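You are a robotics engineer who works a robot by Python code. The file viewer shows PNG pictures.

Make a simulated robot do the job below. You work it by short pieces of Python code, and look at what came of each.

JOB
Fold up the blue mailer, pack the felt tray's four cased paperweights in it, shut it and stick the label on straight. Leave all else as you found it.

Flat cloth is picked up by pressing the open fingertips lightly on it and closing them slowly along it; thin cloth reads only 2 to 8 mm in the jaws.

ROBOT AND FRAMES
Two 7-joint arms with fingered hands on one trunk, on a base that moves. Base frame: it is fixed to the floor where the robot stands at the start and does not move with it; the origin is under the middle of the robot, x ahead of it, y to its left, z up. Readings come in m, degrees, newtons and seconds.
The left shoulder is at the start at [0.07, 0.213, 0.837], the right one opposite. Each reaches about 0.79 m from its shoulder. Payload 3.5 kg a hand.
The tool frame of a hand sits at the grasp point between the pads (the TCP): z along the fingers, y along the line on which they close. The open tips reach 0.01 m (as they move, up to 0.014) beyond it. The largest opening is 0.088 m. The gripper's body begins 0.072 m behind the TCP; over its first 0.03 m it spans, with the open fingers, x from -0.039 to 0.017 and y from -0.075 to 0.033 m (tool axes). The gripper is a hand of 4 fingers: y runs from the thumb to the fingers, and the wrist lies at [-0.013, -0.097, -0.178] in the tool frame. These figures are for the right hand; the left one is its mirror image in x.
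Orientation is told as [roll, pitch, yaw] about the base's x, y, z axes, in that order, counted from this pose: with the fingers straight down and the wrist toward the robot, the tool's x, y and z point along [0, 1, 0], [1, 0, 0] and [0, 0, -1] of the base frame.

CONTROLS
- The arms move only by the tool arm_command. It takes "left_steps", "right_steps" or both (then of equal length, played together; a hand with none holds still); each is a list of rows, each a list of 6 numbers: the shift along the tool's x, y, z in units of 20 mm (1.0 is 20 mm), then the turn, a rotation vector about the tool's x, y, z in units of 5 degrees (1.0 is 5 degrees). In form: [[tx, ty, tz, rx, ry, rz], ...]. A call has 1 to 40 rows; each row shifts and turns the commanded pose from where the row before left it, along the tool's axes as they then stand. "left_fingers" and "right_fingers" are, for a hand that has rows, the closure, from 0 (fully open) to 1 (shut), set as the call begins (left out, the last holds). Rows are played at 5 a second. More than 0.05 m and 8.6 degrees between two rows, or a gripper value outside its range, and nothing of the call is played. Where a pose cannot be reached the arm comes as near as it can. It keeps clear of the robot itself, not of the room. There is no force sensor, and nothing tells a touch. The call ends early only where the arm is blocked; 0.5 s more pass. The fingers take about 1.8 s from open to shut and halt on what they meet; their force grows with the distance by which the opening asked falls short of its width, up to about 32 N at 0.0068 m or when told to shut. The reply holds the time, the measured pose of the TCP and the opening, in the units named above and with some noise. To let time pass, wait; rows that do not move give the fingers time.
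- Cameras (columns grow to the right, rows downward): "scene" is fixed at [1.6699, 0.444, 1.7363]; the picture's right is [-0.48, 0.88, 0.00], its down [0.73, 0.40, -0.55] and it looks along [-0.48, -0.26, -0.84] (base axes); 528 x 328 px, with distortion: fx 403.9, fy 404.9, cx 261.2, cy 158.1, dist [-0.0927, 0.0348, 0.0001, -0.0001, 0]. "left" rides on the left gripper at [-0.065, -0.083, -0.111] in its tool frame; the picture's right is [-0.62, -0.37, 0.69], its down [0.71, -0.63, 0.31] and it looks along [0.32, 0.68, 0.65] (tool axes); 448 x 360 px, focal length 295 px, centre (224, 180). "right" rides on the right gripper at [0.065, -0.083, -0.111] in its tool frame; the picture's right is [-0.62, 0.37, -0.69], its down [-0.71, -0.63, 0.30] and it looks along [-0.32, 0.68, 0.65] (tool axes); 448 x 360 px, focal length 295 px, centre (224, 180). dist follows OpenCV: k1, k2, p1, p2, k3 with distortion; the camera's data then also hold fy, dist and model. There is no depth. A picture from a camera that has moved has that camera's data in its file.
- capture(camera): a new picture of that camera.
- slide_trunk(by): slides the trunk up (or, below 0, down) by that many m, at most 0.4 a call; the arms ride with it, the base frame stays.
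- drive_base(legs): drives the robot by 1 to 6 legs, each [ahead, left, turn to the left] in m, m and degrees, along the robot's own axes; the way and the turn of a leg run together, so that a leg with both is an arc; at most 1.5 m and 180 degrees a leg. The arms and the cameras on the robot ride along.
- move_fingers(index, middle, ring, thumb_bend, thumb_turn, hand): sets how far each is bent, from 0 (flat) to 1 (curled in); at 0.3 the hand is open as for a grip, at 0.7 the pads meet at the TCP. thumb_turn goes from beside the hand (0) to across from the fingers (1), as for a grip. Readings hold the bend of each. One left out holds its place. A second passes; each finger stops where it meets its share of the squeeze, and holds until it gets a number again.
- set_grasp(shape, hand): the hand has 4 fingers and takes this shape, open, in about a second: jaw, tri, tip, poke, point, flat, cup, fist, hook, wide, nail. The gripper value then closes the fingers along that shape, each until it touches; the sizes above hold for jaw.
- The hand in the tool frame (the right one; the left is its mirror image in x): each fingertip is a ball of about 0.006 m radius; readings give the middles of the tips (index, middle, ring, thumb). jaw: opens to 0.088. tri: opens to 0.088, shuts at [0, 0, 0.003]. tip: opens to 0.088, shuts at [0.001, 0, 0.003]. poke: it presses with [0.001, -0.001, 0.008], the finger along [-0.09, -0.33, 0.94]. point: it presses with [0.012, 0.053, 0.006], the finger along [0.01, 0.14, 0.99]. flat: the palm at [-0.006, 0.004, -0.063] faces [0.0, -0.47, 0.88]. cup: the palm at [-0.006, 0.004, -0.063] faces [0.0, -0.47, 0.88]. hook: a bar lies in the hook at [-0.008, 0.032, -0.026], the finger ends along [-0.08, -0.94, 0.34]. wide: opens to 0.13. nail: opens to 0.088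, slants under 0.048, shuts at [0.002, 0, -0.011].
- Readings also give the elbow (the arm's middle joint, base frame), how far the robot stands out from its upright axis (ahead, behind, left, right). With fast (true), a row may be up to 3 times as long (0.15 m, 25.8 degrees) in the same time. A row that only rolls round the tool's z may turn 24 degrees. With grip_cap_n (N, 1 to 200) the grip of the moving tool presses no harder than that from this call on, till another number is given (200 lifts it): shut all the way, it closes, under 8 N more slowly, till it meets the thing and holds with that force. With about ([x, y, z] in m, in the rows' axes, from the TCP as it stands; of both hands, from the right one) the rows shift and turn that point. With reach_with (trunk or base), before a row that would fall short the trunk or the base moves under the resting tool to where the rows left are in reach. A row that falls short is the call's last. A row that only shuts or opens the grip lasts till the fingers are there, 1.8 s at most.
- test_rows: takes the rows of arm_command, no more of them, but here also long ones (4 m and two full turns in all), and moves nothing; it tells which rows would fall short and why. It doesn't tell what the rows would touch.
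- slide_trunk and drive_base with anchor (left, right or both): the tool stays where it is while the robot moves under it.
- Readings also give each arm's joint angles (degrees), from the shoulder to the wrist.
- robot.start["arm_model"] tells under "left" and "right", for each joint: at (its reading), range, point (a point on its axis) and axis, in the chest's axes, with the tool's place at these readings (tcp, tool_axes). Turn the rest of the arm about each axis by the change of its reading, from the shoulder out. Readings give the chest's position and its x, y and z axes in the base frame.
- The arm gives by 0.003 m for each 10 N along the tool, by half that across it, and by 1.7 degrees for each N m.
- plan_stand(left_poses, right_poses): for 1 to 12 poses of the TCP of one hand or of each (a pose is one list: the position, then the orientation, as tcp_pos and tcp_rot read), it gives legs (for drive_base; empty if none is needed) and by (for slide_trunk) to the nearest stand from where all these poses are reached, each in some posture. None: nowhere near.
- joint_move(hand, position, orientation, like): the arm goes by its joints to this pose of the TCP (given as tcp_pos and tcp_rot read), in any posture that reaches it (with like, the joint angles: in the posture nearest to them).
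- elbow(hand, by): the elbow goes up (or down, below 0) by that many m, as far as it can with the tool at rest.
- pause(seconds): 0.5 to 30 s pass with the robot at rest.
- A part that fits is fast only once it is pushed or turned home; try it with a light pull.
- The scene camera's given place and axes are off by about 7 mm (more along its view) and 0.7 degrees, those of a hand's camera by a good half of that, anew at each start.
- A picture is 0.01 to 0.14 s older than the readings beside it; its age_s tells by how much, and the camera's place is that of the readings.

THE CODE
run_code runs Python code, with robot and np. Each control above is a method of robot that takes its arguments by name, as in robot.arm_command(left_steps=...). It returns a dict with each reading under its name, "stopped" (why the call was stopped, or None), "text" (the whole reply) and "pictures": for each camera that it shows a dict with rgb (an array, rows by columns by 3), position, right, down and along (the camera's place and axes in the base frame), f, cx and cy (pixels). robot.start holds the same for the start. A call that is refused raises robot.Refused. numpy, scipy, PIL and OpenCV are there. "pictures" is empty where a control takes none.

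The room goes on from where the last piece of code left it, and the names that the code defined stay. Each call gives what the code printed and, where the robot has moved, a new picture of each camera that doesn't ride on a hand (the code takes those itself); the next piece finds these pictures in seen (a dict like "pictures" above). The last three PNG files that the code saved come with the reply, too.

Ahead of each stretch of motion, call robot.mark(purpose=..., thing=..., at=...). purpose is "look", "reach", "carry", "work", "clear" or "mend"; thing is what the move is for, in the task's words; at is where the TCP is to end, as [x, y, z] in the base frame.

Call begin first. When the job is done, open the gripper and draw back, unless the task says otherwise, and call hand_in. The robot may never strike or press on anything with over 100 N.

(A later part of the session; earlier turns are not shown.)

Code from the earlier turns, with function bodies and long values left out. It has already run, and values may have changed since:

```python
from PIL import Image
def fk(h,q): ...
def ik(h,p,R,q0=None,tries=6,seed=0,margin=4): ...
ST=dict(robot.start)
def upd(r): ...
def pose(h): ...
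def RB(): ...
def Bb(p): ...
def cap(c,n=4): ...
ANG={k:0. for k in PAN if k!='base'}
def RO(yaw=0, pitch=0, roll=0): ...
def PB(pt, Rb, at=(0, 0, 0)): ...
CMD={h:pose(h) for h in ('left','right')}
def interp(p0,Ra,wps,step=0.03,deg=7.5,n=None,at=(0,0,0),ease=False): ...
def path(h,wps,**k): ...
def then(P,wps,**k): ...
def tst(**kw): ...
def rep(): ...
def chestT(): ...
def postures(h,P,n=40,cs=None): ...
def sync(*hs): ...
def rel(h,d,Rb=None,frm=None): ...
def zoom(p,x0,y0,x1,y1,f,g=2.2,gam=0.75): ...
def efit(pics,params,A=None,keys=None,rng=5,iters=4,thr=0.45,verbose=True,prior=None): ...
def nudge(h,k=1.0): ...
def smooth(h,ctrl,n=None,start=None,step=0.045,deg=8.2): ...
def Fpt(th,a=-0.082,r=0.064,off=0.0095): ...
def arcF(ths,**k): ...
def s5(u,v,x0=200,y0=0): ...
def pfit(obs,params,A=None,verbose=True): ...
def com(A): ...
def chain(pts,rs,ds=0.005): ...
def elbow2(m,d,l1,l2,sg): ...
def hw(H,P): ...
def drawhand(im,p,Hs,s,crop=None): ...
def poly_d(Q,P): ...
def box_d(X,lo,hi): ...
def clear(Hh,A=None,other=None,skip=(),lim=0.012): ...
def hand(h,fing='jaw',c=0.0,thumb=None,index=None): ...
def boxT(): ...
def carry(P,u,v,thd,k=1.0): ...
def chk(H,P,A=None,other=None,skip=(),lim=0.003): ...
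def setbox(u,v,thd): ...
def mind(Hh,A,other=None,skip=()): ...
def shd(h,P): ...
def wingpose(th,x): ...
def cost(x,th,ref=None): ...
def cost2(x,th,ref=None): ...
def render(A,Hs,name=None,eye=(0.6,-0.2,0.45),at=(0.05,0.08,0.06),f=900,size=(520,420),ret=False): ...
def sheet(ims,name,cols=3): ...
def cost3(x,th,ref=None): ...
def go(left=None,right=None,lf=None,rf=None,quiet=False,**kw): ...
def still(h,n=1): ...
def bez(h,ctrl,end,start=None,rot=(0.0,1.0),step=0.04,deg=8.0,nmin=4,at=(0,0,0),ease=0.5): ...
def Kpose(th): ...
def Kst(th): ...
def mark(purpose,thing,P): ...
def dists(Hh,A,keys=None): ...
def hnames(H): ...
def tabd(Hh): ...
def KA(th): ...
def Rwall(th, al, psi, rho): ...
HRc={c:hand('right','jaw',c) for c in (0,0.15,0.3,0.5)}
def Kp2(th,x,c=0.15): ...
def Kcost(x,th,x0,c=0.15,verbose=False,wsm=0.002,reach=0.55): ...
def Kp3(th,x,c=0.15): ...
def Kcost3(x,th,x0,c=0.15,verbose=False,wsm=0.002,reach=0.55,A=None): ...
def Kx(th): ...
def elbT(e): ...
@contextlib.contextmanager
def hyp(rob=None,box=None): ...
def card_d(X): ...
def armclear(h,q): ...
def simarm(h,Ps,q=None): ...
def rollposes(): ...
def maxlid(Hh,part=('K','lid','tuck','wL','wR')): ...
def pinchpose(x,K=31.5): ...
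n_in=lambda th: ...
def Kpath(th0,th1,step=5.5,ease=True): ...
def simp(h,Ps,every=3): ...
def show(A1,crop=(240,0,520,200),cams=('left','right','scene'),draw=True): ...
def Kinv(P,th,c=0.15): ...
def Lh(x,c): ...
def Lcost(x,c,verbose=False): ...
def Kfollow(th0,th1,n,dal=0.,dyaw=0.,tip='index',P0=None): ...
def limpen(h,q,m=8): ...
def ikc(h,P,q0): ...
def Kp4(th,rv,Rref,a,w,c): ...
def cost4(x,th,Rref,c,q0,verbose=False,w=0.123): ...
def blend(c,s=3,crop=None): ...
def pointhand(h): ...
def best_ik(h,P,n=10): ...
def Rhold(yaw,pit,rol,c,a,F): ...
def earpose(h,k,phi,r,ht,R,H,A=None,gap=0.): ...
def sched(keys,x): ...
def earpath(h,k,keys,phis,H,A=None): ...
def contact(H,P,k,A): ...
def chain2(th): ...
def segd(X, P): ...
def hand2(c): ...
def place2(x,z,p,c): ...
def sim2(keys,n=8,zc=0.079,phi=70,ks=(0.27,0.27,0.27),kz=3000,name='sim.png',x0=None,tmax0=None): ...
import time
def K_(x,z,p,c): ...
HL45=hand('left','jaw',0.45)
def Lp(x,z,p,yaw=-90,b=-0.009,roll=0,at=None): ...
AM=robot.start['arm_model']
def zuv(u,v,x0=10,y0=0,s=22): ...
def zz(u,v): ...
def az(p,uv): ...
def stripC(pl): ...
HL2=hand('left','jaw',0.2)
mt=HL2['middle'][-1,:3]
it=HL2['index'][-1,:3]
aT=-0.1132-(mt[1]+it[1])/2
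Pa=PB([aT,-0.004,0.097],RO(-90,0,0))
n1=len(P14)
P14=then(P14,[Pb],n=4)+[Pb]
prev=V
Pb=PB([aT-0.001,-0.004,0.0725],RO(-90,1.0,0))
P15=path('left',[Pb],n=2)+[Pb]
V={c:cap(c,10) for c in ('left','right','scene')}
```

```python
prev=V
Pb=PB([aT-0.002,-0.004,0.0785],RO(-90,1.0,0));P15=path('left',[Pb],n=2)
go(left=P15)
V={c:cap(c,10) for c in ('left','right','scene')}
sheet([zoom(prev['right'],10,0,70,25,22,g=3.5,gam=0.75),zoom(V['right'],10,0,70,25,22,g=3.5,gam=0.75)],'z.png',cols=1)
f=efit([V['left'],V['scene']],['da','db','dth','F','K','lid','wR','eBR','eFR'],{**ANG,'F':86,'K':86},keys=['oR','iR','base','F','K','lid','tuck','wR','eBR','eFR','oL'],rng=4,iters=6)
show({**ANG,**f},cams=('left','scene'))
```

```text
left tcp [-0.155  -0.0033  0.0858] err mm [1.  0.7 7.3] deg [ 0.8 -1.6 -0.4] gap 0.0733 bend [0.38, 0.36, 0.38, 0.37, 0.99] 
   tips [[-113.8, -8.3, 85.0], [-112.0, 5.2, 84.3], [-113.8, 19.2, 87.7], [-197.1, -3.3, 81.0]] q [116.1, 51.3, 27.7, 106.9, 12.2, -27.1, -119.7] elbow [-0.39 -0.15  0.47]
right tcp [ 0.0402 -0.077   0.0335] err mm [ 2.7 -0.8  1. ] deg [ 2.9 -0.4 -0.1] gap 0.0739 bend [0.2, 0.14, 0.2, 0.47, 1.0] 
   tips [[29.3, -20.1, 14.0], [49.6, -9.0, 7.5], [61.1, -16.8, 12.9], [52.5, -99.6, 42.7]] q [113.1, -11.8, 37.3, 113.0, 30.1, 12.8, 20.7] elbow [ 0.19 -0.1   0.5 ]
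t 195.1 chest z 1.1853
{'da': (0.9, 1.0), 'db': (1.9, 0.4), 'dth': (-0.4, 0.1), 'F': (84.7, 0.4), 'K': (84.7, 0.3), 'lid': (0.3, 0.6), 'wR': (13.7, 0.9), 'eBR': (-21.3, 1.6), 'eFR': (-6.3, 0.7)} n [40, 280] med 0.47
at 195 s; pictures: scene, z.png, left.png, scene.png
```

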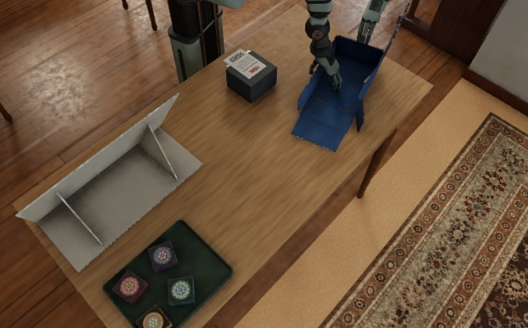

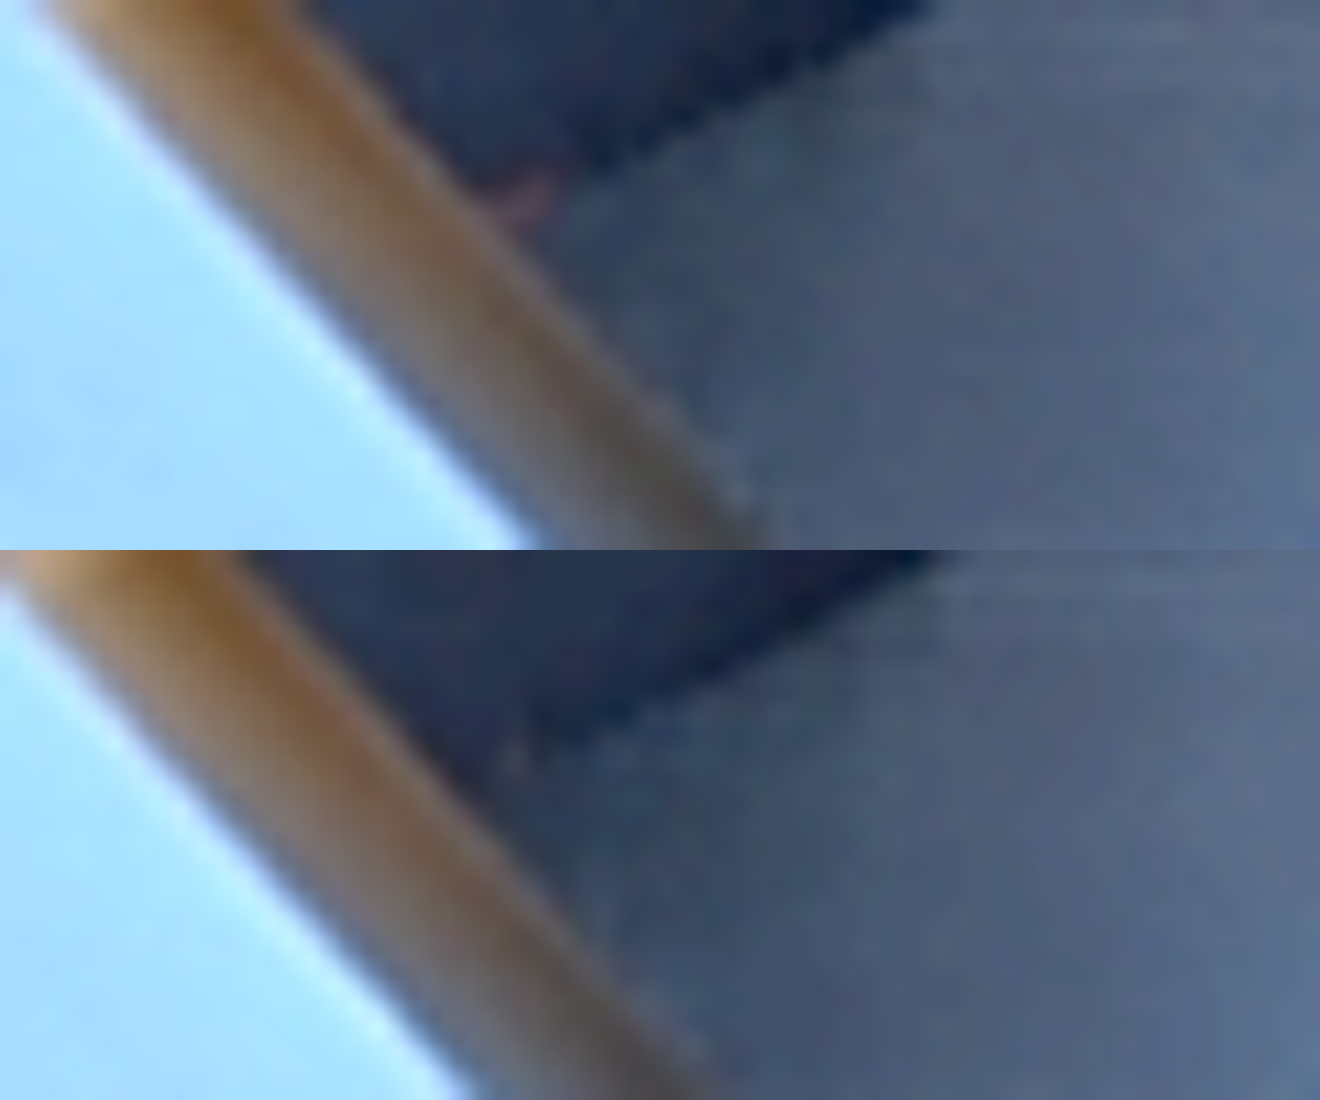

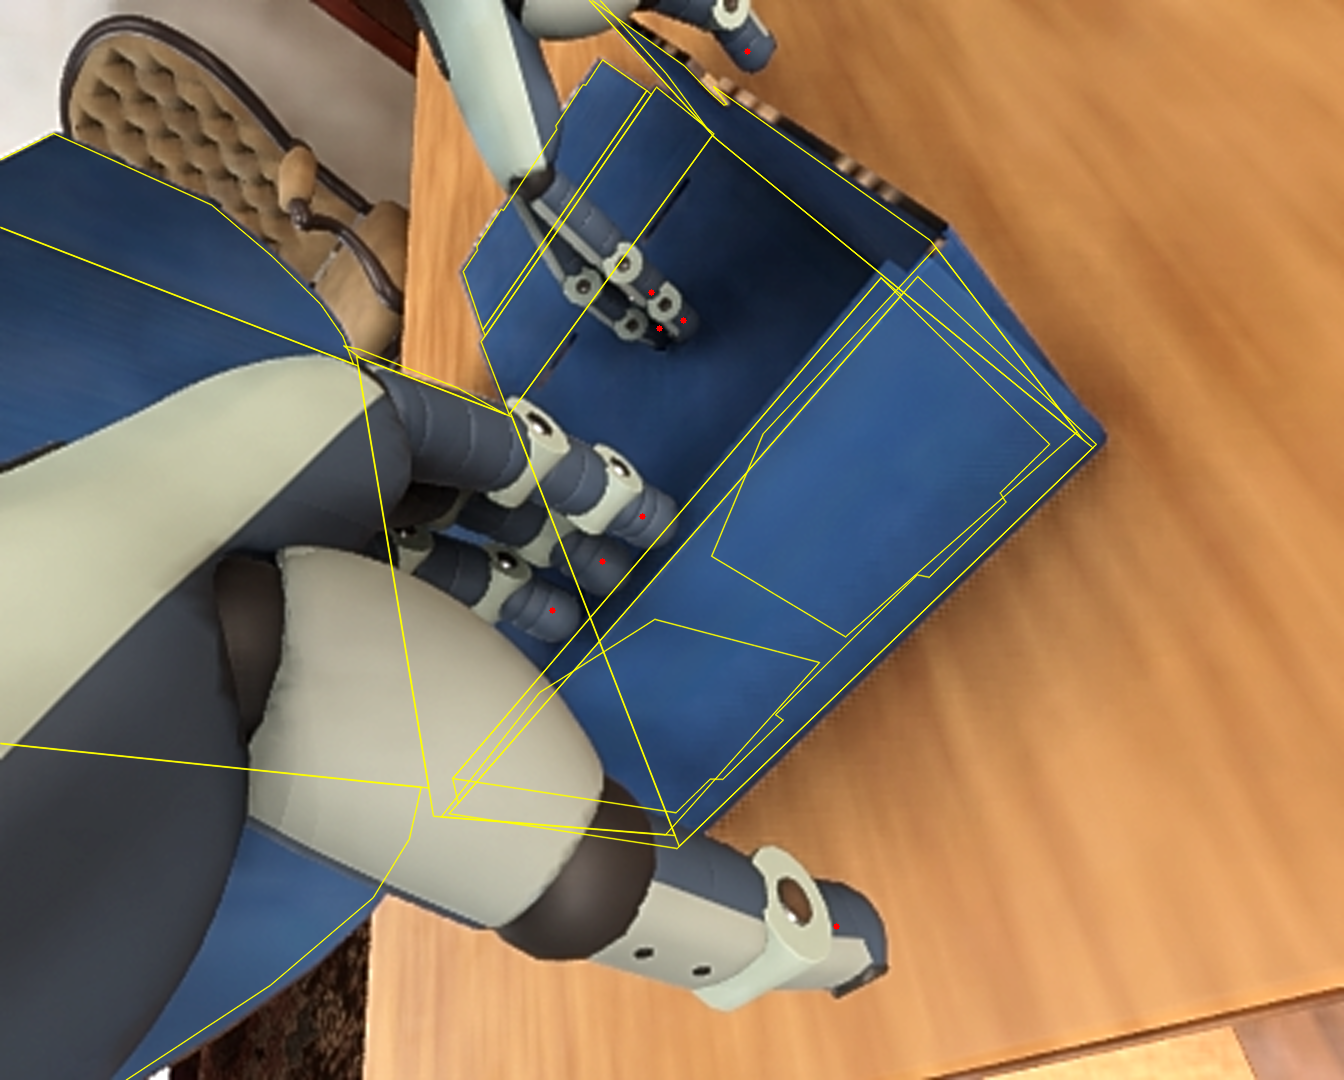

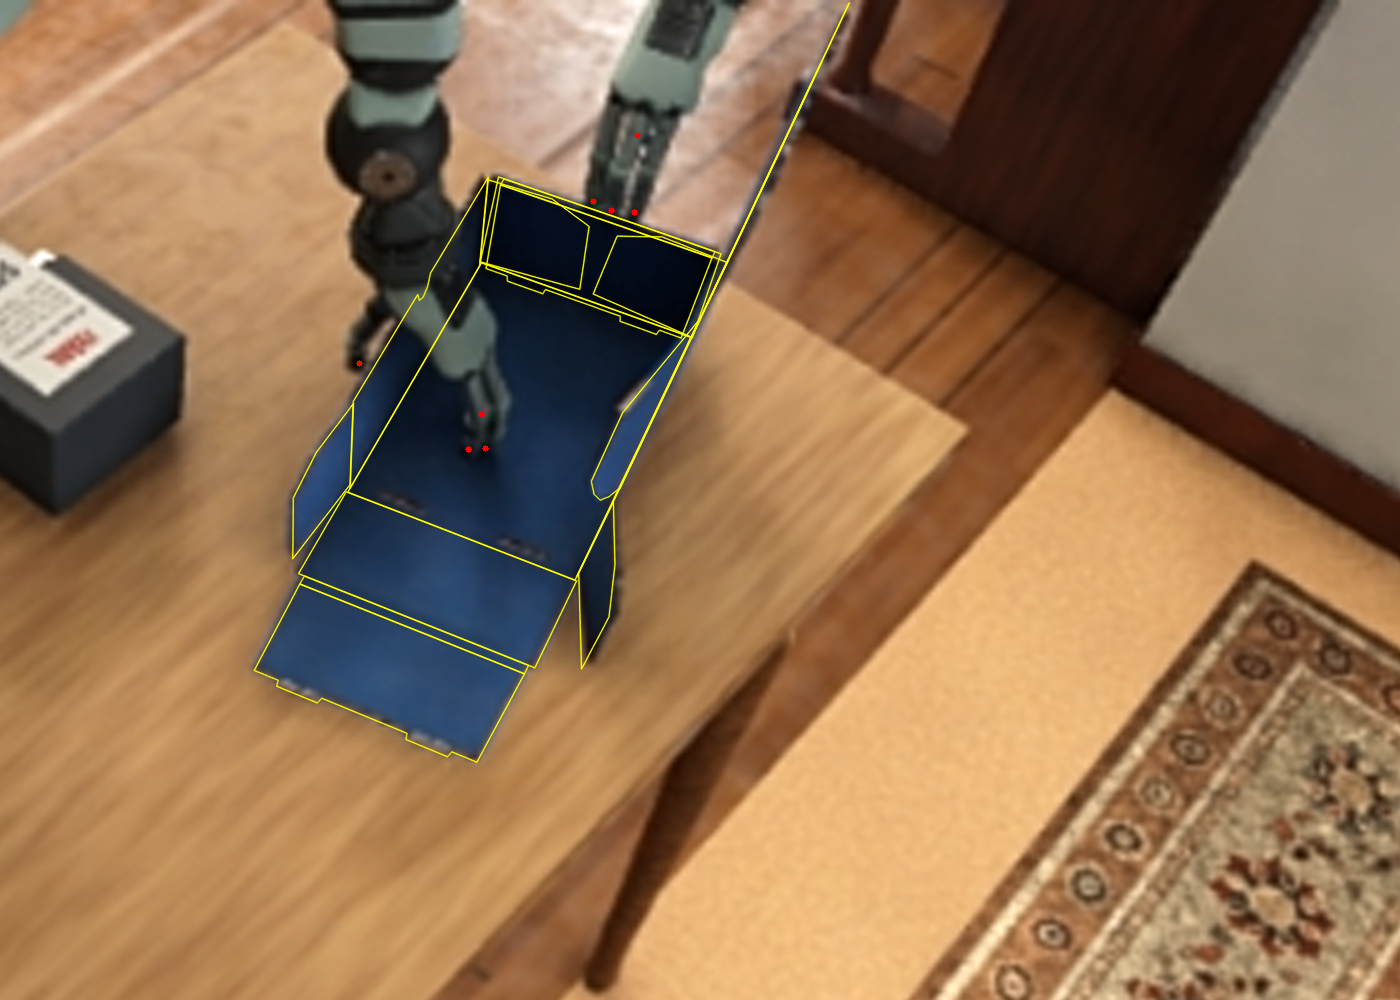

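```python
ANG.update(F=85.5,K=85.5,lid=0.3,wR=14,eBR=-22,eFR=-6.5,oL=90,sL=90,iL=90)
HR9=HRc[0.97];Lh=hw(HL2,pose('left'))
def best_ear(h,k,ph,A,H,cands,rs,ht=0.036,other=None):
    out=[]
    for y,p,ro in cands:
        for r in rs:
            P=earpose(h,k,ph,r,ht,RO(y,p,ro),H,A)
            c_=clear(hw(H,P),{**A,k:ph},other,skip=(k,),lim=0.05);m=min(c_.values()) if c_ else 50
            out.append((m,y,p,ro,r,min(c_,key=c_.get) if c_ else '',contact(H,P,k,{**A,k:ph})))
    out.sort(key=lambda x:-x[0]);return out
import itertools
for ph in (-22,20,90,135,162):
    o=best_ear('right','eBR',ph,{},HR9,itertools.product((20,40,60,80),(10,20,32),(0,)),(0.048,0.06),other=Lh)
    print(ph,*o[:5],sep='\n   ')
```

```text
-22
   (20.3, 80, 10, 0, 0.06, 'thumb-table', (np.str_('thumb'), np.float64(0.077), np.float64(0.044)))
   (20.0, 80, 10, 0, 0.048, 'thumb-table', (np.str_('thumb'), np.float64(0.072), np.float64(0.06)))
   (19.4, 80, 20, 0, 0.06, 'thumb-table', (np.str_('thumb'), np.float64(0.076), np.float64(0.038)))
   (19.3, 60, 10, 0, 0.048, 'thumb-table', (np.str_('thumb'), np.float64(0.066), np.float64(0.063)))
   (19.2, 60, 10, 0, 0.06, 'thumb-table', (np.str_('thumb'), np.float64(0.077), np.float64(0.059)))
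20
   (19.5, 40, 32, 0, 0.06, 'thumb-oR', (np.str_('thumb'), np.float64(0.076), np.float64(0.033)))
   (19.5, 60, 32, 0, 0.06, 'thumb-oR', (np.str_('index'), np.float64(0.053), np.float64(0.069)))
   (19.3, 80, 32, 0, 0.06, 'thumb-oR', (np.str_('index'), np.float64(0.055), np.float64(0.069)))
   (19.2, 20, 32, 0, 0.048, 'thumb-table', (np.str_('thenar'), np.float64(0.083), np.float64(0.06)))
   (18.3, 80, 32, 0, 0.048, 'index-wR', (np.str_('index'), np.float64(0.043), np.float64(0.069)))
90
   (24.8, 20, 10, 0, 0.06, 'ring-wR', (np.str_('index'), np.float64(0.046), np.float64(0.065)))
   (24.6, 20, 20, 0, 0.06, 'thumb-oR', (np.str_('index'), np.float64(0.051), np.float64(0.068)))
   (24.6, 40, 20, 0, 0.06, 'thumb-oR', (np.str_('index'), np.float64(0.055), np.float64(0.068)))
   (23.8, 40, 32, 0, 0.06, 'thumb-oR', (np.str_('index'), np.float64(0.06), np.float64(0.065)))
   (23.8, 60, 32, 0, 0.06, 'thumb-oR', (np.str_('index'), np.float64(0.062), np.float64(0.06)))
135
   (26.3, 80, 10, 0, 0.06, 'thumb-base', (np.str_('ring'), np.float64(0.054), np.float64(0.069)))
   (26.0, 60, 10, 0, 0.06, 'thumb-base', (np.str_('ring'), np.float64(0.044), np.float64(0.069)))
   (25.8, 20, 10, 0, 0.06, 'thumb-base', (np.str_('index'), np.float64(0.058), np.float64(0.065)))
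   (25.0, 80, 20, 0, 0.06, 'thumb-base', (np.str_('ring'), np.float64(0.051), np.float64(0.072)))
   (24.7, 60, 20, 0, 0.06, 'thumb-base', (np.str_('ring'), np.float64(0.043), np.float64(0.072)))
162
   (17.9, 80, 10, 0, 0.06, 'wrist-wR', (np.str_('ring'), np.float64(0.065), np.float64(0.065)))
   (15.8, 60, 10, 0, 0.06, 'ring-K', (np.str_('ring'), np.float64(0.056), np.float64(0.069)))
   (15.3, 80, 20, 0, 0.06, 'wrist-wR', (np.str_('ring'), np.float64(0.06), np.float64(0.063)))
   (15.1, 60, 20, 0, 0.06, 'ring-K', (np.str_('ring'), np.float64(0.052), np.float64(0.068)))
   (13.6, 40, 10, 0, 0.06, 'ring-K', (np.str_('ring'), np.float64(0.046), np.float64(0.069)))
at 195 s; pictures: none, as the robot has not moved
```

```python
for ph in (-6,45,90,135,162):
    o=best_ear('right','eFR',ph,{},HR9,itertools.product((20,45,70,92),(0,15,25),(-15,0,15)),(0.045,),other=Lh)
    print(ph,*o[:6],sep='\n   ')
```

```text
-6
   (20.8, 45, 0, -15, 0.045, 'index-table', (np.str_('ring'), np.float64(0.036), np.float64(0.066)))
   (20.6, 20, 0, -15, 0.045, 'index-F', (np.str_('ring'), np.float64(0.048), np.float64(0.066)))
   (20.4, 20, 0, 0, 0.045, 'middle-table', (np.str_('ring'), np.float64(0.055), np.float64(0.066)))
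   (20.4, 92, 15, -15, 0.045, 'thumb-table', (np.str_('ring'), np.float64(0.037), np.float64(0.039)))
   (20.3, 45, 0, 0, 0.045, 'middle-table', (np.str_('ring'), np.float64(0.041), np.float64(0.07)))
   (19.6, 20, 15, 0, 0.045, 'thumb-table', (np.str_('ring'), np.float64(0.058), np.float64(0.067)))
45
   (22.3, 20, 0, 0, 0.045, 'middle-oR', (np.str_('index'), np.float64(0.053), np.float64(0.068)))
   (22.3, 45, 0, -15, 0.045, 'index-oR', (np.str_('middle'), np.float64(0.047), np.float64(0.069)))
   (22.2, 45, 0, 0, 0.045, 'middle-oR', (np.str_('index'), np.float64(0.042), np.float64(0.069)))
   (22.1, 20, 0, -15, 0.045, 'index-oR', (np.str_('index'), np.float64(0.044), np.float64(0.071)))
   (22.1, 70, 0, -15, 0.045, 'index-oR', (np.str_('ring'), np.float64(0.05), np.float64(0.067)))
   (22.1, 92, 0, -15, 0.045, 'index-oR', (np.str_('ring'), np.float64(0.04), np.float64(0.067)))
90
   (25.3, 20, 0, 0, 0.045, 'middle-oR', (np.str_('index'), np.float64(0.068), np.float64(0.059)))
   (25.3, 45, 0, -15, 0.045, 'index-oR', (np.str_('index'), np.float64(0.055), np.float64(0.067)))
   (25.3, 45, 0, 0, 0.045, 'middle-oR', (np.str_('index'), np.float64(0.06), np.float64(0.059)))
   (25.3, 70, 0, -15, 0.045, 'index-oR', (np.str_('index'), np.float64(0.042), np.float64(0.073)))
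   (25.3, 70, 0, 0, 0.045, 'middle-oR', (np.str_('index'), np.float64(0.051), np.float64(0.065)))
   (25.3, 92, 0, 0, 0.045, 'middle-oR', (np.str_('middle'), np.float64(0.055), np.float64(0.064)))
135
   (26.3, 92, 0, -15, 0.045, 'index-base', (np.str_('index'), np.float64(0.053), np.float64(0.069)))
   (25.9, 92, 0, 0, 0.045, 'middle-base', (np.str_('index'), np.float64(0.059), np.float64(0.061)))
   (25.6, 70, 0, 0, 0.045, 'middle-base', (np.str_('index'), np.float64(0.066), np.float64(0.06)))
   (24.9, 70, 0, -15, 0.045, 'thenar-F', (np.str_('index'), np.float64(0.063), np.float64(0.063)))
   (24.6, 92, 15, -15, 0.045, 'thumb-base', (np.str_('index'), np.float64(0.05), np.float64(0.065)))
   (24.2, 92, 15, 0, 0.045, 'thumb-base', (np.str_('index'), np.float64(0.055), np.float64(0.066)))
162
   (19.7, 92, 0, 0, 0.045, 'index-F', (np.str_('index'), np.float64(0.066), np.float64(0.061)))
   (17.5, 92, 15, 0, 0.045, 'index-F', (np.str_('index'), np.float64(0.06), np.float64(0.066)))
   (16.8, 92, 0, -15, 0.045, 'index-F', (np.str_('index'), np.float64(0.064), np.float64(0.064)))
   (16.0, 92, 25, 0, 0.045, 'index-F', (np.str_('index'), np.float64(0.054), np.float64(0.064)))
   (15.1, 92, 15, -15, 0.045, 'thenar-F', (np.str_('index'), np.float64(0.058), np.float64(0.065)))
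   (15.0, 92, 15, 15, 0.045, 'index-F', (np.str_('index'), np.float64(0.05), np.float64(0.034)))
at 195 s; pictures: none, as the robot has not moved
```

```python
EFR=[(-7,38,14,-8,0.048,0.036),(45,55,18,-8,0.045,0.036),(90,70,18,-4,0.043,0.036),(135,84,16,0,0.038,0.036),(164,90,15,0,0.036,0.036)]
EBR=[(-23,62,28,0,0.058,0.034),(20,62,28,0,0.054,0.034),(90,60,22,0,0.050,0.034),(135,58,20,0,0.052,0.034),(164,58,20,0,0.054,0.034)]
phF=np.r_[-7,5,22,42,62,82,102,120,136,149,158,163]
SF=earpath('right','eFR',EFR,phF,HR9)
pre=earpose('right','eFR',-7,0.048,0.036,RO(38,14,-8),HR9,gap=0.012)
print(Bb(pre[0]),Bb(SF[0][0]),Bb(SF[-1][0]))
# leave the hold: straight up, then over the front wall to the outside of the ear
up=[rel('right',[0.0,-0.002,0.02]),rel('right',[0.003,-0.006,0.05],RO(9,-21,5)),rel('right',[0.018,-0.015,0.078],RO(13,-15,3))]
AP=up+bez('right',[[0.11,-0.11,0.135],[0.165,-0.135,0.11]],pre,start=up[-1],step=0.035)
print(len(AP))
Hhold=hand('right','jaw',0.0)
for i,p in enumerate(AP):
    cc=min(0.97,max(0,(i-1.0)*0.111));cc=round(cc,1) if cc<0.9 else 0.97
    print(i,Bb(p[0]).round(3),cc,clear(hw(hand('right','jaw',cc),p),None,Lh,lim=0.012))
for ph,p in zip(phF,SF): print(ph,Bb(p[0]).round(3),contact(HR9,p,'eFR',{'eFR':ph}),clear(hw(HR9,p),{'eFR':ph},Lh,skip=('eFR',),lim=0.015))
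simp('right',AP+SF,every=2)
```

```text
[ 0.15674875 -0.13413055  0.03278635] [ 0.15821118 -0.12225671  0.03372084] [ 0.08596977 -0.05115107  0.03931697]
11
0 [ 0.037 -0.078  0.053] 0 {}
1 [ 0.04  -0.082  0.083] 0 {}
2 [ 0.055 -0.091  0.111] 0.1 {}
3 [ 0.069 -0.096  0.115] 0.2 {}
4 [ 0.096 -0.106  0.12 ] 0.3 {}
5 [ 0.116 -0.114  0.116] 0.4 {}
6 [ 0.131 -0.121  0.109] 0.6 {}
7 [ 0.143 -0.126  0.097] 0.7 {}
8 [ 0.154 -0.131  0.077] 0.8 {}
9 [ 0.158 -0.134  0.048] 0.9 {}
10 [ 0.157 -0.134  0.033] 0.97 {}
-7 [ 0.158 -0.122  0.034] (np.str_('ring'), np.float64(0.05), np.float64(0.069)) {}
5 [ 0.166 -0.111  0.035] (np.str_('ring'), np.float64(0.054), np.float64(0.07)) {}
22 [ 0.171 -0.092  0.036] (np.str_('ring'), np.float64(0.058), np.float64(0.07)) {}
42 [ 0.168 -0.07   0.038] (np.str_('middle'), np.float64(0.049), np.float64(0.065)) {}
62 [ 0.16  -0.053  0.039] (np.str_('index'), np.float64(0.039), np.float64(0.066)) {}
82 [ 0.148 -0.04   0.04 ] (np.str_('index'), np.float64(0.043), np.float64(0.066)) {}
102 [ 0.133 -0.033  0.041] (np.str_('index'), np.float64(0.046), np.float64(0.066)) {}
120 [ 0.117 -0.032  0.041] (np.str_('index'), np.float64(0.048), np.float64(0.066)) {}
136 [ 0.104 -0.036  0.041] (np.str_('index'), np.float64(0.049), np.float64(0.066)) {}
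149 [ 0.094 -0.042  0.04 ] (np.str_('index'), np.float64(0.051), np.float64(0.066)) {}
158 [ 0.089 -0.048  0.04 ] (np.str_('index'), np.float64(0.051), np.float64(0.066)) {}
163 [ 0.086 -0.051  0.039] (np.str_('index'), np.float64(0.051), np.float64(0.066)) {'index-F': 14.4}
0 0.0 [116. -10.  39. 113.  29.   7.  19.] card 0.23 [0.41 0.34 0.51]
2 0.0 [129.  -8.  43. 128.  31.  16.  18.] card 0.23 [0.42 0.31 0.57]
4 0.0 [131.  -4.  39. 139.  30.  29.  13.] card 0.23 [0.45 0.32 0.58]
6 0.019 [ 82.  31.  82. 143.  83.  49.  -9.] card 0.14 [0.6  0.38 0.37]
8 0.02 [  -8.   49.  146.  143.   19.   56. -135.] card 0.0 [0.75 0.14 0.2 ]
10 0.0 [ -23.   47.  146.  139.   -4.   44. -165.] card 0.04 [0.75 0.08 0.2 ]
12 0.0 [ -15.   53.  146.  137.    7.   39. -151.] card 0.01 [0.76 0.12 0.22]
14 0.0 [  -0.   56.  145.  127.   24.   23. -141.] card -0.03 [0.76 0.18 0.23]
16 0.0 [  17.   50.  142.  115.   43.    9. -139.] card -0.05 [0.73 0.23 0.22]
18 0.0 [  30.   42.  136.  104.   56.    1. -141.] card 0.0 [0.69 0.27 0.22]
20 0.0 [  36.   38.  132.  100.   62.   -1. -143.] card 0.03 [0.66 0.29 0.22]
22 0.0 [  37.   37.  131.  100.   64.   -1. -144.] card 0.04 [0.65 0.29 0.22]
at 195 s; pictures: none, as the robot has not moved
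```

```python
HR45=hand('right','jaw',0.45);TR45=HR45['thumb'][-1,:3]
def Rp(x,z,p,yaw=90,b=-0.009,roll=0,at=None): return PB([0.1188-x,b,z],RO(yaw,p,roll),TR45 if at is None else at)
phB=np.r_[-23,-10,10,32,55,78,100,120,136,149,158,163]
SB=earpath('right','eBR',EBR,phB,HR9)
def simm(h,Ps,q=None,margin=12):
    c,A=chestT();q=np.array(ST[h+'_joint angles']) if q is None else q;out=[]
    for p,R in Ps:
        e,q1=ik(h,A.T@(p-c),A.T@R,q0=q,tries=1,margin=margin)
        if e>1e-3: e,q1=ik(h,A.T@(p-c),A.T@R,q0=q,tries=1,margin=2)
        q=q1;out.append((e,q,*armclear(h,q)))
    return out
def roll_keys(yw): return [Rp(-0.175,0.016,48,yw-15),Rp(-0.138,0.018,48,yw-15),Rp(-0.117,0.062,57,yw-10),Rp(-0.067,0.112,68,yw),Rp(-0.022,0.121,78,yw),Rp(0.001,0.106,86,yw),Rp(0,0.096,88,yw),Rp(-0.005,0.08,70,yw),Rp(-0.008,0.066,20,90),Rp(-0.008,0.036,0,90)]
seq={'AP':AP,'SF':SF}
seq['toB']=interp(*SF[-1],[SF[7],PB([0.18,0.03,0.045],RO(70,22,0)),PB([0.225,0.12,0.04],RO(64,26,0)),SB[0]])
seq['SB']=SB
rk=roll_keys(80)
seq['toP']=interp(*SB[-1],[SB[6],PB([0.23,0.02,0.075],RO(62,35,0)),rk[0]])
seq['roll']=interp(*rk[0],rk[1:])
def evalstand(rob):
    with hyp(rob=rob):
        q=np.array(ST['right_joint angles']);s=''
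        for k,P in seq.items():
            o=simm('right',P,q);q=o[-1][1]
            s+=f" {k}: e{max(x[0] for x in o):.3f} c{min(x[2] for x in o):.2f} z{min(x[3][2] for x in o):.2f} |"
        ol=simm('left',[CMD['left'],PB([-0.1153,-0.009,0.06],RO(-90,0,0)),PB([-0.125,-0.009,0.06],RO(-90,8,0))])
    print(rob,s,'L',round(max(x[0] for x in ol),3))
for rob in [(0.346,-0.018,103.9,1.27),(0.346,-0.018,113,1.27),(0.346,-0.018,123,1.27),(0.32,-0.09,104,1.27),(0.32,-0.09,114,1.27),(0.32,-0.09,124,1.27),(0.29,-0.14,118,1.25)]: evalstand(rob)
```

```text
(0.346, -0.018, 103.9, 1.27)  AP: e0.000 c0.08 z0.34 | SF: e0.000 c0.09 z0.35 | toB: e0.000 c0.13 z0.34 | SB: e0.000 c0.15 z0.34 | toP: e0.000 c0.02 z0.28 | roll: e0.000 c0.02 z0.23 | L 0.0
(0.346, -0.018, 113, 1.27)  AP: e0.000 c0.18 z0.39 | SF: e0.106 c0.17 z0.35 | toB: e0.087 c0.22 z0.28 | SB: e0.052 c0.23 z0.28 | toP: e0.057 c0.11 z0.29 | roll: e0.101 c0.12 z0.25 | L 0.0
(0.346, -0.018, 123, 1.27)  AP: e0.015 c0.18 z0.35 | SF: e0.072 c0.17 z0.34 | toB: e0.054 c0.26 z0.28 | SB: e0.035 c0.27 z0.25 | toP: e0.081 c0.10 z0.24 | roll: e0.109 c0.11 z0.24 | L 0.0
(0.32, -0.09, 104, 1.27)  AP: e0.000 c0.15 z0.41 | SF: e0.000 c0.15 z0.42 | toB: e0.023 c0.13 z0.32 | SB: e0.021 c0.08 z0.33 | toP: e0.005 c0.03 z0.29 | roll: e0.019 c0.05 z0.27 | L 0.0
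(0.32, -0.09, 114, 1.27)  AP: e0.001 c0.13 z0.39 | SF: e0.000 c0.13 z0.40 | toB: e0.001 c0.14 z0.32 | SB: e0.000 c0.08 z0.32 | toP: e0.000 c0.03 z0.29 | roll: e0.002 c0.05 z0.26 | L 0.0
(0.32, -0.09, 124, 1.27)  AP: e0.000 c0.11 z0.38 | SF: e0.000 c0.11 z0.39 | toB: e0.000 c0.15 z0.32 | SB: e0.000 c0.17 z0.32 | toP: e0.000 c0.07 z0.27 | roll: e0.009 c0.07 z0.26 | L 0.0
(0.29, -0.14, 118, 1.25)  AP: e0.000 c0.16 z0.42 | SF: e0.000 c0.16 z0.42 | toB: e0.023 c0.15 z0.31 | SB: e0.016 c0.10 z0.31 | toP: e0.020 c0.06 z0.29 | roll: e0.029 c0.09 z0.26 | L 0.0
at 195 s; pictures: none, as the robot has not moved
```

```python
print(boxT())
def post_range(h,P,n=24):
    o=postures(h,P,n=n)
    if not o: return 'none'
    rg=np.array(AM[h]['range']);o=[(armclear(h,q)[0],armclear(h,q)[1],np.minimum(q-rg[:,0],rg[:,1]-q).min(),q) for e,q in o]
    o.sort(key=lambda x:-x[2]);b=o[0]
    return f"clr {min(x[0] for x in o):.2f}..{max(x[0] for x in o):.2f} best-margin {b[2]:.0f} clr {b[0]:.2f} elbow {b[1].round(2)} q {b[3].round(0)}"
bt=boxT()
for rob,box in [((0.346,-0.018,103.9,1.27),None),((0.346,-0.018,103.9,1.27),(0.14,0.39,16)),((0.346,-0.018,103.9,1.27),(0.16,0.40,0)),((0.346,-0.018,103.9,1.27),(0.14,0.38,30))]:
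    with hyp(rob=rob,box=box):
        print(rob,box)
        for yw in (65,82):
            rk=roll_keys(yw)
            for i in (0,3,6,8): print('  ',yw,i,post_range('right',rk[i],16))
```

```text
(np.float64(0.1924), np.float64(0.3829), np.float64(16.7))
(0.346, -0.018, 103.9, 1.27) None
   65 0 clr -0.04..0.02 best-margin 40 clr -0.02 elbow [0.72 0.24 0.31] q [  28.   52.   89.   65.  -44.  -44. -111.]
   65 3 clr -0.02..0.04 best-margin 44 clr -0.01 elbow [0.71 0.25 0.3 ] q [  27.   49.   99.   77.  -40.  -57. -114.]
   65 6 clr 0.07..0.13 best-margin 22 clr 0.07 elbow [0.6  0.21 0.22] q [  15.   22.  125.   51.  -37.  -83. -115.]
   65 8 clr 0.09..0.26 best-margin 50 clr 0.20 elbow [0.59 0.39 0.45] q [  87.   27.   31.   87.  -23.  -26. -108.]
   82 0 clr -0.00..0.08 best-margin 48 clr -0.00 elbow [0.7  0.26 0.31] q [  32.   47.   93.   51.  -31.  -67. -115.]
   82 3 clr 0.01..0.05 best-margin 38 clr 0.01 elbow [0.68 0.27 0.3 ] q [  34.   43.  102.   64.  -23.  -77. -115.]
   82 6 clr 0.11..0.15 best-margin 13 clr 0.11 elbow [0.56 0.25 0.24] q [  26.   16.  123.   32.  -26. -102. -112.]
   82 8 clr 0.09..0.26 best-margin 50 clr 0.20 elbow [0.59 0.39 0.45] q [  87.   27.   31.   87.  -23.  -26. -108.]
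(0.346, -0.018, 103.9, 1.27) (0.14, 0.39, 16)
   65 0 clr -0.03..0.06 best-margin 43 clr -0.03 elbow [0.71 0.24 0.3 ] q [  23.   49.  104.   72.  -26.  -39. -126.]
   65 3 clr -0.01..0.07 best-margin 48 clr -0.00 elbow [0.68 0.26 0.29] q [  30.   43.   99.   77.  -34.  -51. -120.]
   65 6 clr 0.13..0.18 best-margin 26 clr 0.13 elbow [0.54 0.22 0.22] q [  20.   10.  121.   38.  -52.  -84. -104.]
   65 8 clr 0.13..0.26 best-margin 50 clr 0.19 elbow [0.58 0.38 0.42] q [  78.   27.   52.   82.   -4.  -25. -115.]
   82 0 clr 0.00..0.05 best-margin 55 clr 0.01 elbow [0.68 0.27 0.3 ] q [  36.   44.   89.   57.  -28.  -58. -117.]
   82 3 clr 0.03..0.09 best-margin 44 clr 0.03 elbow [0.65 0.29 0.3 ] q [  37.   38.   99.   64.  -22.  -71. -118.]
   82 6 clr 0.16..0.19 best-margin 13 clr 0.16 elbow [0.51 0.26 0.25] q [  31.    7.  121.   22.  -22. -102. -117.]
   82 8 clr 0.13..0.26 best-margin 50 clr 0.19 elbow [0.58 0.38 0.42] q [  78.   27.   52.   82.   -4.  -25. -115.]
(0.346, -0.018, 103.9, 1.27) (0.16, 0.4, 0)
   65 0 clr -0.02..0.00 best-margin 37 clr -0.02 elbow [0.75 0.17 0.3 ] q [   2.   55.  110.   90.  -42.  -24. -133.]
   65 3 clr -0.02..0.03 best-margin 39 clr -0.02 elbow [0.72 0.21 0.29] q [  17.   50.   99.   94.  -45.  -36. -131.]
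   65 6 clr 0.08..0.11 best-margin 29 clr 0.08 elbow [0.6  0.17 0.21] q [   9.   20.  117.   61.  -55.  -65. -121.]
   65 8 clr 0.03..0.27 best-margin 47 clr 0.20 elbow [0.59 0.39 0.45] q [  86.   27.   33.   97.  -25.   -2. -104.]
   82 0 clr -0.04..0.02 best-margin 46 clr -0.04 elbow [0.75 0.21 0.32] q [  18.   57.   94.   82.  -38.  -38. -126.]
   82 3 clr -0.03..0.05 best-margin 44 clr -0.02 elbow [0.72 0.23 0.3 ] q [  22.   50.  103.   86.  -30.  -52. -126.]
   82 6 clr 0.08..0.14 best-margin 29 clr 0.10 elbow [0.57 0.21 0.22] q [  16.   16.  118.   47.  -55.  -81. -103.]
   82 8 clr 0.03..0.27 best-margin 47 clr 0.20 elbow [0.59 0.39 0.45] q [  86.   27.   33.   97.  -25.   -2. -104.]
(0.346, -0.018, 103.9, 1.27) (0.14, 0.38, 30)
   65 0 clr 0.05..0.16 best-margin 39 clr 0.05 elbow [0.63 0.29 0.29] q [  38.   34.   97.   41.  -19.  -62. -120.]
   65 3 clr 0.06..0.12 best-margin 44 clr 0.06 elbow [0.63 0.3  0.29] q [  38.   32.  100.   55.  -26.  -71. -113.]
   65 6 clr 0.17..0.18 best-margin 9 clr 0.18 elbow [0.48 0.27 0.26] q [  35.    3.  122.   11.  -12. -104. -127.]
   65 8 clr 0.19..0.24 best-margin 37 clr 0.22 elbow [0.52 0.39 0.43] q [  81.   14.   38.   65.  -19.  -44. -107.]
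   82 0 none
   82 3 clr 0.15..0.17 best-margin 16 clr 0.15 elbow [0.54 0.32 0.3 ] q [  47.   17.   99.   23.  -12.  -99. -116.]
   82 6 none
   82 8 clr 0.19..0.24 best-margin 37 clr 0.22 elbow [0.52 0.39 0.43] q [  81.   14.   38.   65.  -19.  -44. -107.]
at 195 s; pictures: none, as the robot has not moved
```

```python
def score_pose(h,P,n=6,mg=8):
    c,A=chestT();rg=np.array(AM[h]['range']);res=[]
    S_=c+A@fk(h,np.array(ST[h+'_joint angles']))[2][1]
    Wp=P[0]+P[1]@np.array([0.013 if h=='left' else -0.013,-0.097,-0.178]);d=np.linalg.norm(Wp-S_)
    if d>0.592: return None,d
    for q0 in ([30,45,95,55,-30,-65,-115],[60,40,50,60,-50,-50,-100],[10,40,125,55,-10,-70,-125]):
        q0=np.array(q0,float)
        if h=='left': q0=np.array(ST['left_joint angles'])
        e,q=ik(h,A.T@(P[0]-c),A.T@P[1],q0=q0,tries=1,margin=mg)
        if e<1e-3: res.append(armclear(h,q)[0])
    return (min(res) if res else None),d
res=[]
t0=time.time()
for (u,v) in [(0.346,-0.018),(0.335,-0.06),(0.315,-0.10),(0.29,-0.14)]:
    for hd in (96,104,112,120):
        for z in (1.20,1.235,1.27):
            with hyp(rob=(u,v,hd,z)):
                for yw in (70,82):
                    rk=roll_keys(yw);sc=[score_pose('right',rk[i]) for i in (0,3,6)]
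                    if all(s[0] is not None for s in sc): res.append((min(s[0] for s in sc),u,v,hd,z,yw,[round(s[1],3) for s in sc]))
res.sort(key=lambda x:-x[0]);print(time.time()-t0)
for r_ in res[:14]: print(np.round(r_[0],3),r_[1:])
```

```text
4.023818254470825
0.065 (0.29, -0.14, 120, 1.2, 82, [np.float64(0.582), np.float64(0.552), np.float64(0.575)])
0.054 (0.29, -0.14, 112, 1.235, 70, [np.float64(0.583), np.float64(0.554), np.float64(0.587)])
0.033 (0.29, -0.14, 104, 1.2, 70, [np.float64(0.575), np.float64(0.551), np.float64(0.58)])
0.029 (0.315, -0.1, 112, 1.235, 82, [np.float64(0.575), np.float64(0.55), np.float64(0.585)])
0.028 (0.315, -0.1, 120, 1.235, 82, [np.float64(0.567), np.float64(0.536), np.float64(0.57)])
0.026 (0.315, -0.1, 112, 1.27, 70, [np.float64(0.572), np.float64(0.543), np.float64(0.586)])
0.018 (0.335, -0.06, 120, 1.27, 82, [np.float64(0.558), np.float64(0.527), np.float64(0.571)])
0.013 (0.335, -0.06, 112, 1.27, 82, [np.float64(0.566), np.float64(0.54), np.float64(0.585)])
0.007 (0.315, -0.1, 104, 1.2, 82, [np.float64(0.568), np.float64(0.548), np.float64(0.579)])
0.007 (0.346, -0.018, 120, 1.235, 82, [np.float64(0.503), np.float64(0.472), np.float64(0.518)])
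0.005 (0.346, -0.018, 120, 1.2, 82, [np.float64(0.478), np.float64(0.447), np.float64(0.49)])
0.003 (0.315, -0.1, 104, 1.235, 70, [np.float64(0.56), np.float64(0.536), np.float64(0.576)])
0.001 (0.346, -0.018, 112, 1.27, 82, [np.float64(0.537), np.float64(0.51), np.float64(0.56)])
-0.001 (0.315, -0.1, 112, 1.2, 82, [np.float64(0.554), np.float64(0.529), np.float64(0.56)])
at 195 s; pictures: none, as the robot has not moved
```

```python
Pp=PB([-0.1158,-0.006,0.060],RO(-90,0,0))
P16=[rel('left',[0.0,0,0.014]),PB([-0.142,-0.005,0.099],RO(-90,0,0)),PB([-0.122,-0.006,0.095],RO(-90,0,0)),PB([-0.1158,-0.006,0.080],RO(-90,0,0)),PB([-0.1158,-0.006,0.066],RO(-90,0,0)),Pp,Pp,Pp,Pp]
for i,p in enumerate(P16[:6]):
    cc=round(min(0.8,0.2+i*0.11),1);print(i,cc,clear(hw(hand('left','jaw',cc),p),lim=0.008))
mark('reach','left side wall of the blue mailer',P16)
go(left=P16,lf=1.0,grip_cap_n=26)
print(ST['left_fingertips'])
V={c:cap(c,6) for c in ('left','right','scene')};show(ANG,cams=('left',))
Image.fromarray(zoom(V['right'],10,0,70,25,22,g=3.5,gam=0.75)).save('z.png')
```

```text
0 0.2 {'index-oL': 5.8, 'middle-oL': 4.8, 'index-sL': 4.3, 'middle-sL': 3.3, 'ring-sL': 7.3, 'index-iL': 5.7, 'middle-iL': 4.7}
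1 0.3 {}
2 0.4 {}
3 0.5 {}
4 0.6 {}
5 0.8 {'middle-eBL': 6.9, 'ring-eBL': 5.9, 'index-eFL': 5.9, 'thumb-eFL': 7.3, 'thumb-oL': 3.6, 'index-iL': 2.5, 'middle-iL': 2.5, 'ring-iL': 2.5}
left tcp [-0.1161 -0.0077  0.0614] err mm [-0.3 -1.7  1.4] deg [ 0.1 -0.1 -0. ] gap 0.0175 bend [0.64, 0.61, 0.66, 0.6, 1.0] 
   tips [[-104.6, -12.8, 56.8], [-99.9, 1.4, 58.5], [-105.6, 15.1, 61.3], [-134.6, -7.0, 58.2]] q [109.8, 44.9, 31.8, 107.4, 11.2, -19.5, -115.3] elbow [-0.36 -0.13  0.46]
right tcp [ 0.0388 -0.0763  0.0344] err mm [ 1.4 -0.1  1.9] deg [ 3.  -0.4 -0.1] gap 0.0739 bend [0.2, 0.15, 0.2, 0.48, 1.0] 
   tips [[28.0, -19.3, 15.0], [47.5, -9.2, 9.6], [59.7, -16.0, 13.9], [51.1, -98.9, 43.5]] q [113.3, -11.8, 37.4, 113.3, 30.2, 13.1, 20.9] elbow [ 0.19 -0.1   0.5 ]
t 197.3 chest z 1.1861
[[-0.0051, 0.0115, 0.0046], [0.0091, 0.0162, 0.0029], [0.0228, 0.0105, 0.0002], [0.0007, -0.0185, 0.0032]]
at 198 s; pictures: scene, left.png, z.png
```

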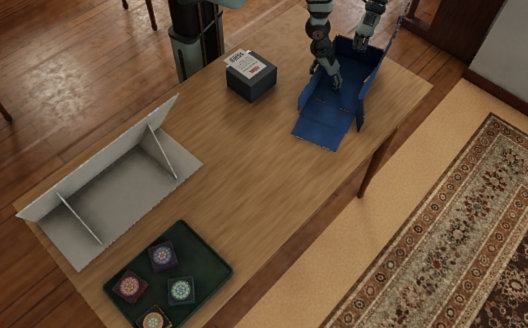

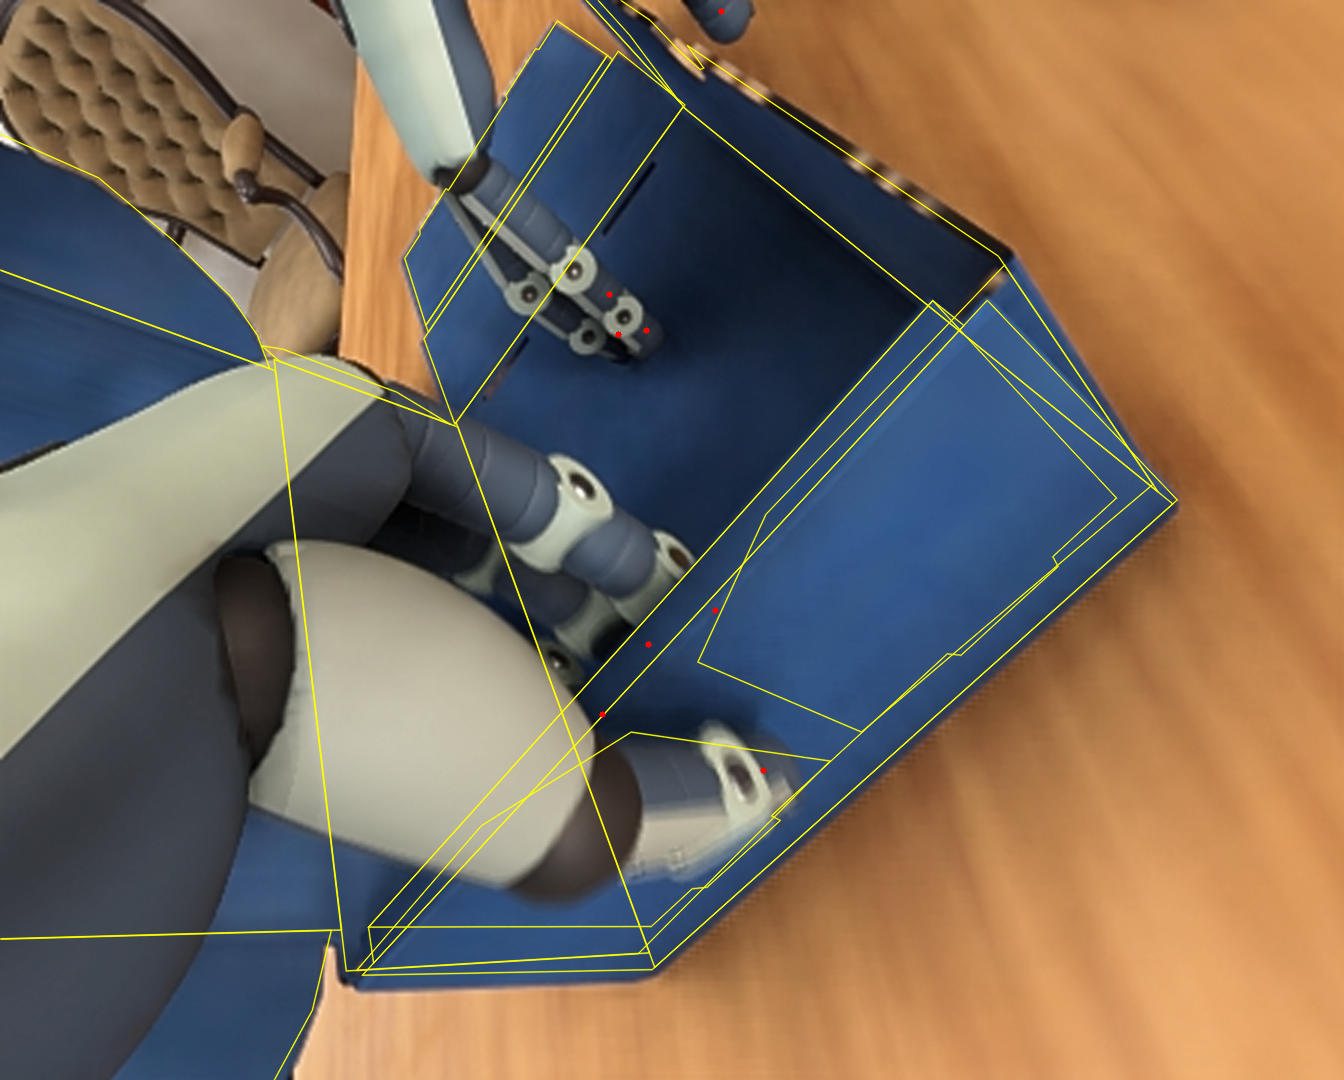

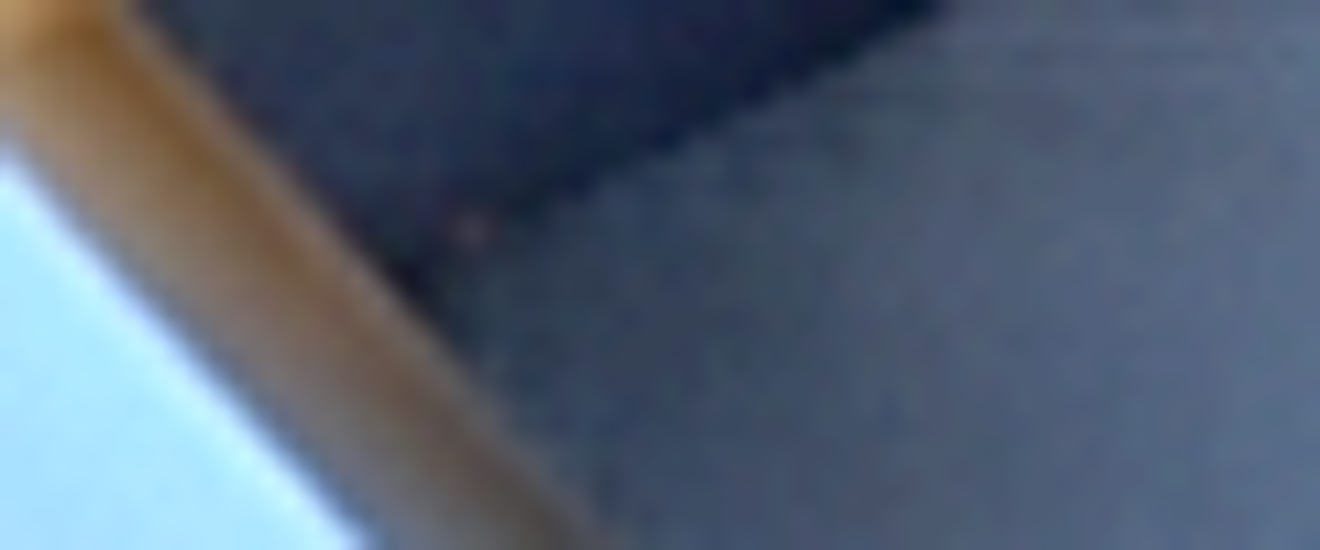

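```python
Pq=PB([-0.1158,-0.006,0.0555],RO(-90,0,0))
go(left=still('left',2)+path('left',[Pq],n=2))
print(ST['left_fingertips'])
if ST['left_finger_gap']<0.013:
    c0=ST['chest position'][2];up_=min(0.085,ST['trunk travel left (down, up)'][1]-0.004)
    mark('clear','base of the blue mailer',CMD['right'][0]+[0,0,up_])
    r=upd(robot.slide_trunk(by=float(up_),anchor='left'));print(r['stopped'],r['text'][:300])
    sync('right');rep()
    V={c:cap(c,6) for c in ('left','right','scene')};show(ANG)
```

```text
left tcp [-0.1167 -0.0062  0.0593] err mm [-0.9 -0.2  3.8] deg [ 0.2 -0.2 -0.2] gap 0.0051 bend [0.69, 0.67, 0.68, 0.69, 1.0] 
   tips [[-107.9, -7.6, 57.3], [-107.0, 1.7, 55.5], [-107.0, 17.2, 59.7], [-123.0, -6.9, 57.1]] q [109.3, 44.6, 31.8, 107.0, 10.9, -19.6, -115.5] elbow [-0.36 -0.13  0.46]
right tcp [ 0.038  -0.077   0.0337] err mm [ 0.5 -0.7  1.2] deg [ 3.  -0.4 -0.1] gap 0.0739 bend [0.2, 0.15, 0.2, 0.48, 1.0] 
   tips [[27.1, -20.0, 14.3], [46.2, -8.9, 8.6], [58.9, -16.7, 13.2], [50.3, -99.6, 42.8]] q [113.2, -11.8, 37.3, 113.2, 30.2, 13.0, 20.8] elbow [ 0.19 -0.1   0.5 ]
t 198.8 chest z 1.186
[[-0.0014, 0.0088, 0.002], [0.0079, 0.0096, 0.0039], [0.0234, 0.0096, -0.0003], [-0.0007, -0.0063, 0.0022]]
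None time_s: 200.8
left_tcp_pos: [0.6077, 0.2429, 0.838]
left_tcp_rot: [0.2, -0.3, 2.0]
left_finger_gap: 0.0046
left_shape: jaw
left_bend: [0.69, 0.67, 0.68, 0.68, 1.0]
left_fingertips: [[-0.0071, 0.0087, 0.0015], [0.0092, 0.0086, 0.0048], [0.0223, 0.0091, -0.0007], [-0.0015, -0.0068, 0.0022]]
left_joint
left tcp [-0.1152 -0.0028  0.059 ] err mm [0.6 3.2 3.5] deg [ 0.2 -0.3 -0.1] gap 0.0046 bend [0.69, 0.67, 0.68, 0.68, 1.0] 
   tips [[-106.5, -10.0, 57.5], [-106.5, 6.4, 54.3], [-106.0, 19.4, 59.8], [-121.9, -4.3, 56.8]] q [93.6, 39.9, 33.1, 95.7, 3.4, -17.9, -119.5] elbow [-0.34 -0.11  0.48]
right tcp [ 0.0375 -0.0815  0.1145] err mm [0. 0. 0.] deg [0. 0. 0.] gap 0.0737 bend [0.2, 0.17, 0.2, 0.49, 1.0] 
   tips [[26.1, -25.4, 92.6], [41.2, -19.4, 86.7], [57.8, -22.0, 91.2], [50.1, -103.5, 124.5]] q [112.3, -11.1, 36.9, 112.3, 28.7, 10.9, 19.2] elbow [ 0.19 -0.09  0.58]
t 200.8 chest z 1.2693
at 201 s; pictures: scene, left.png, right.png, scene.png
```

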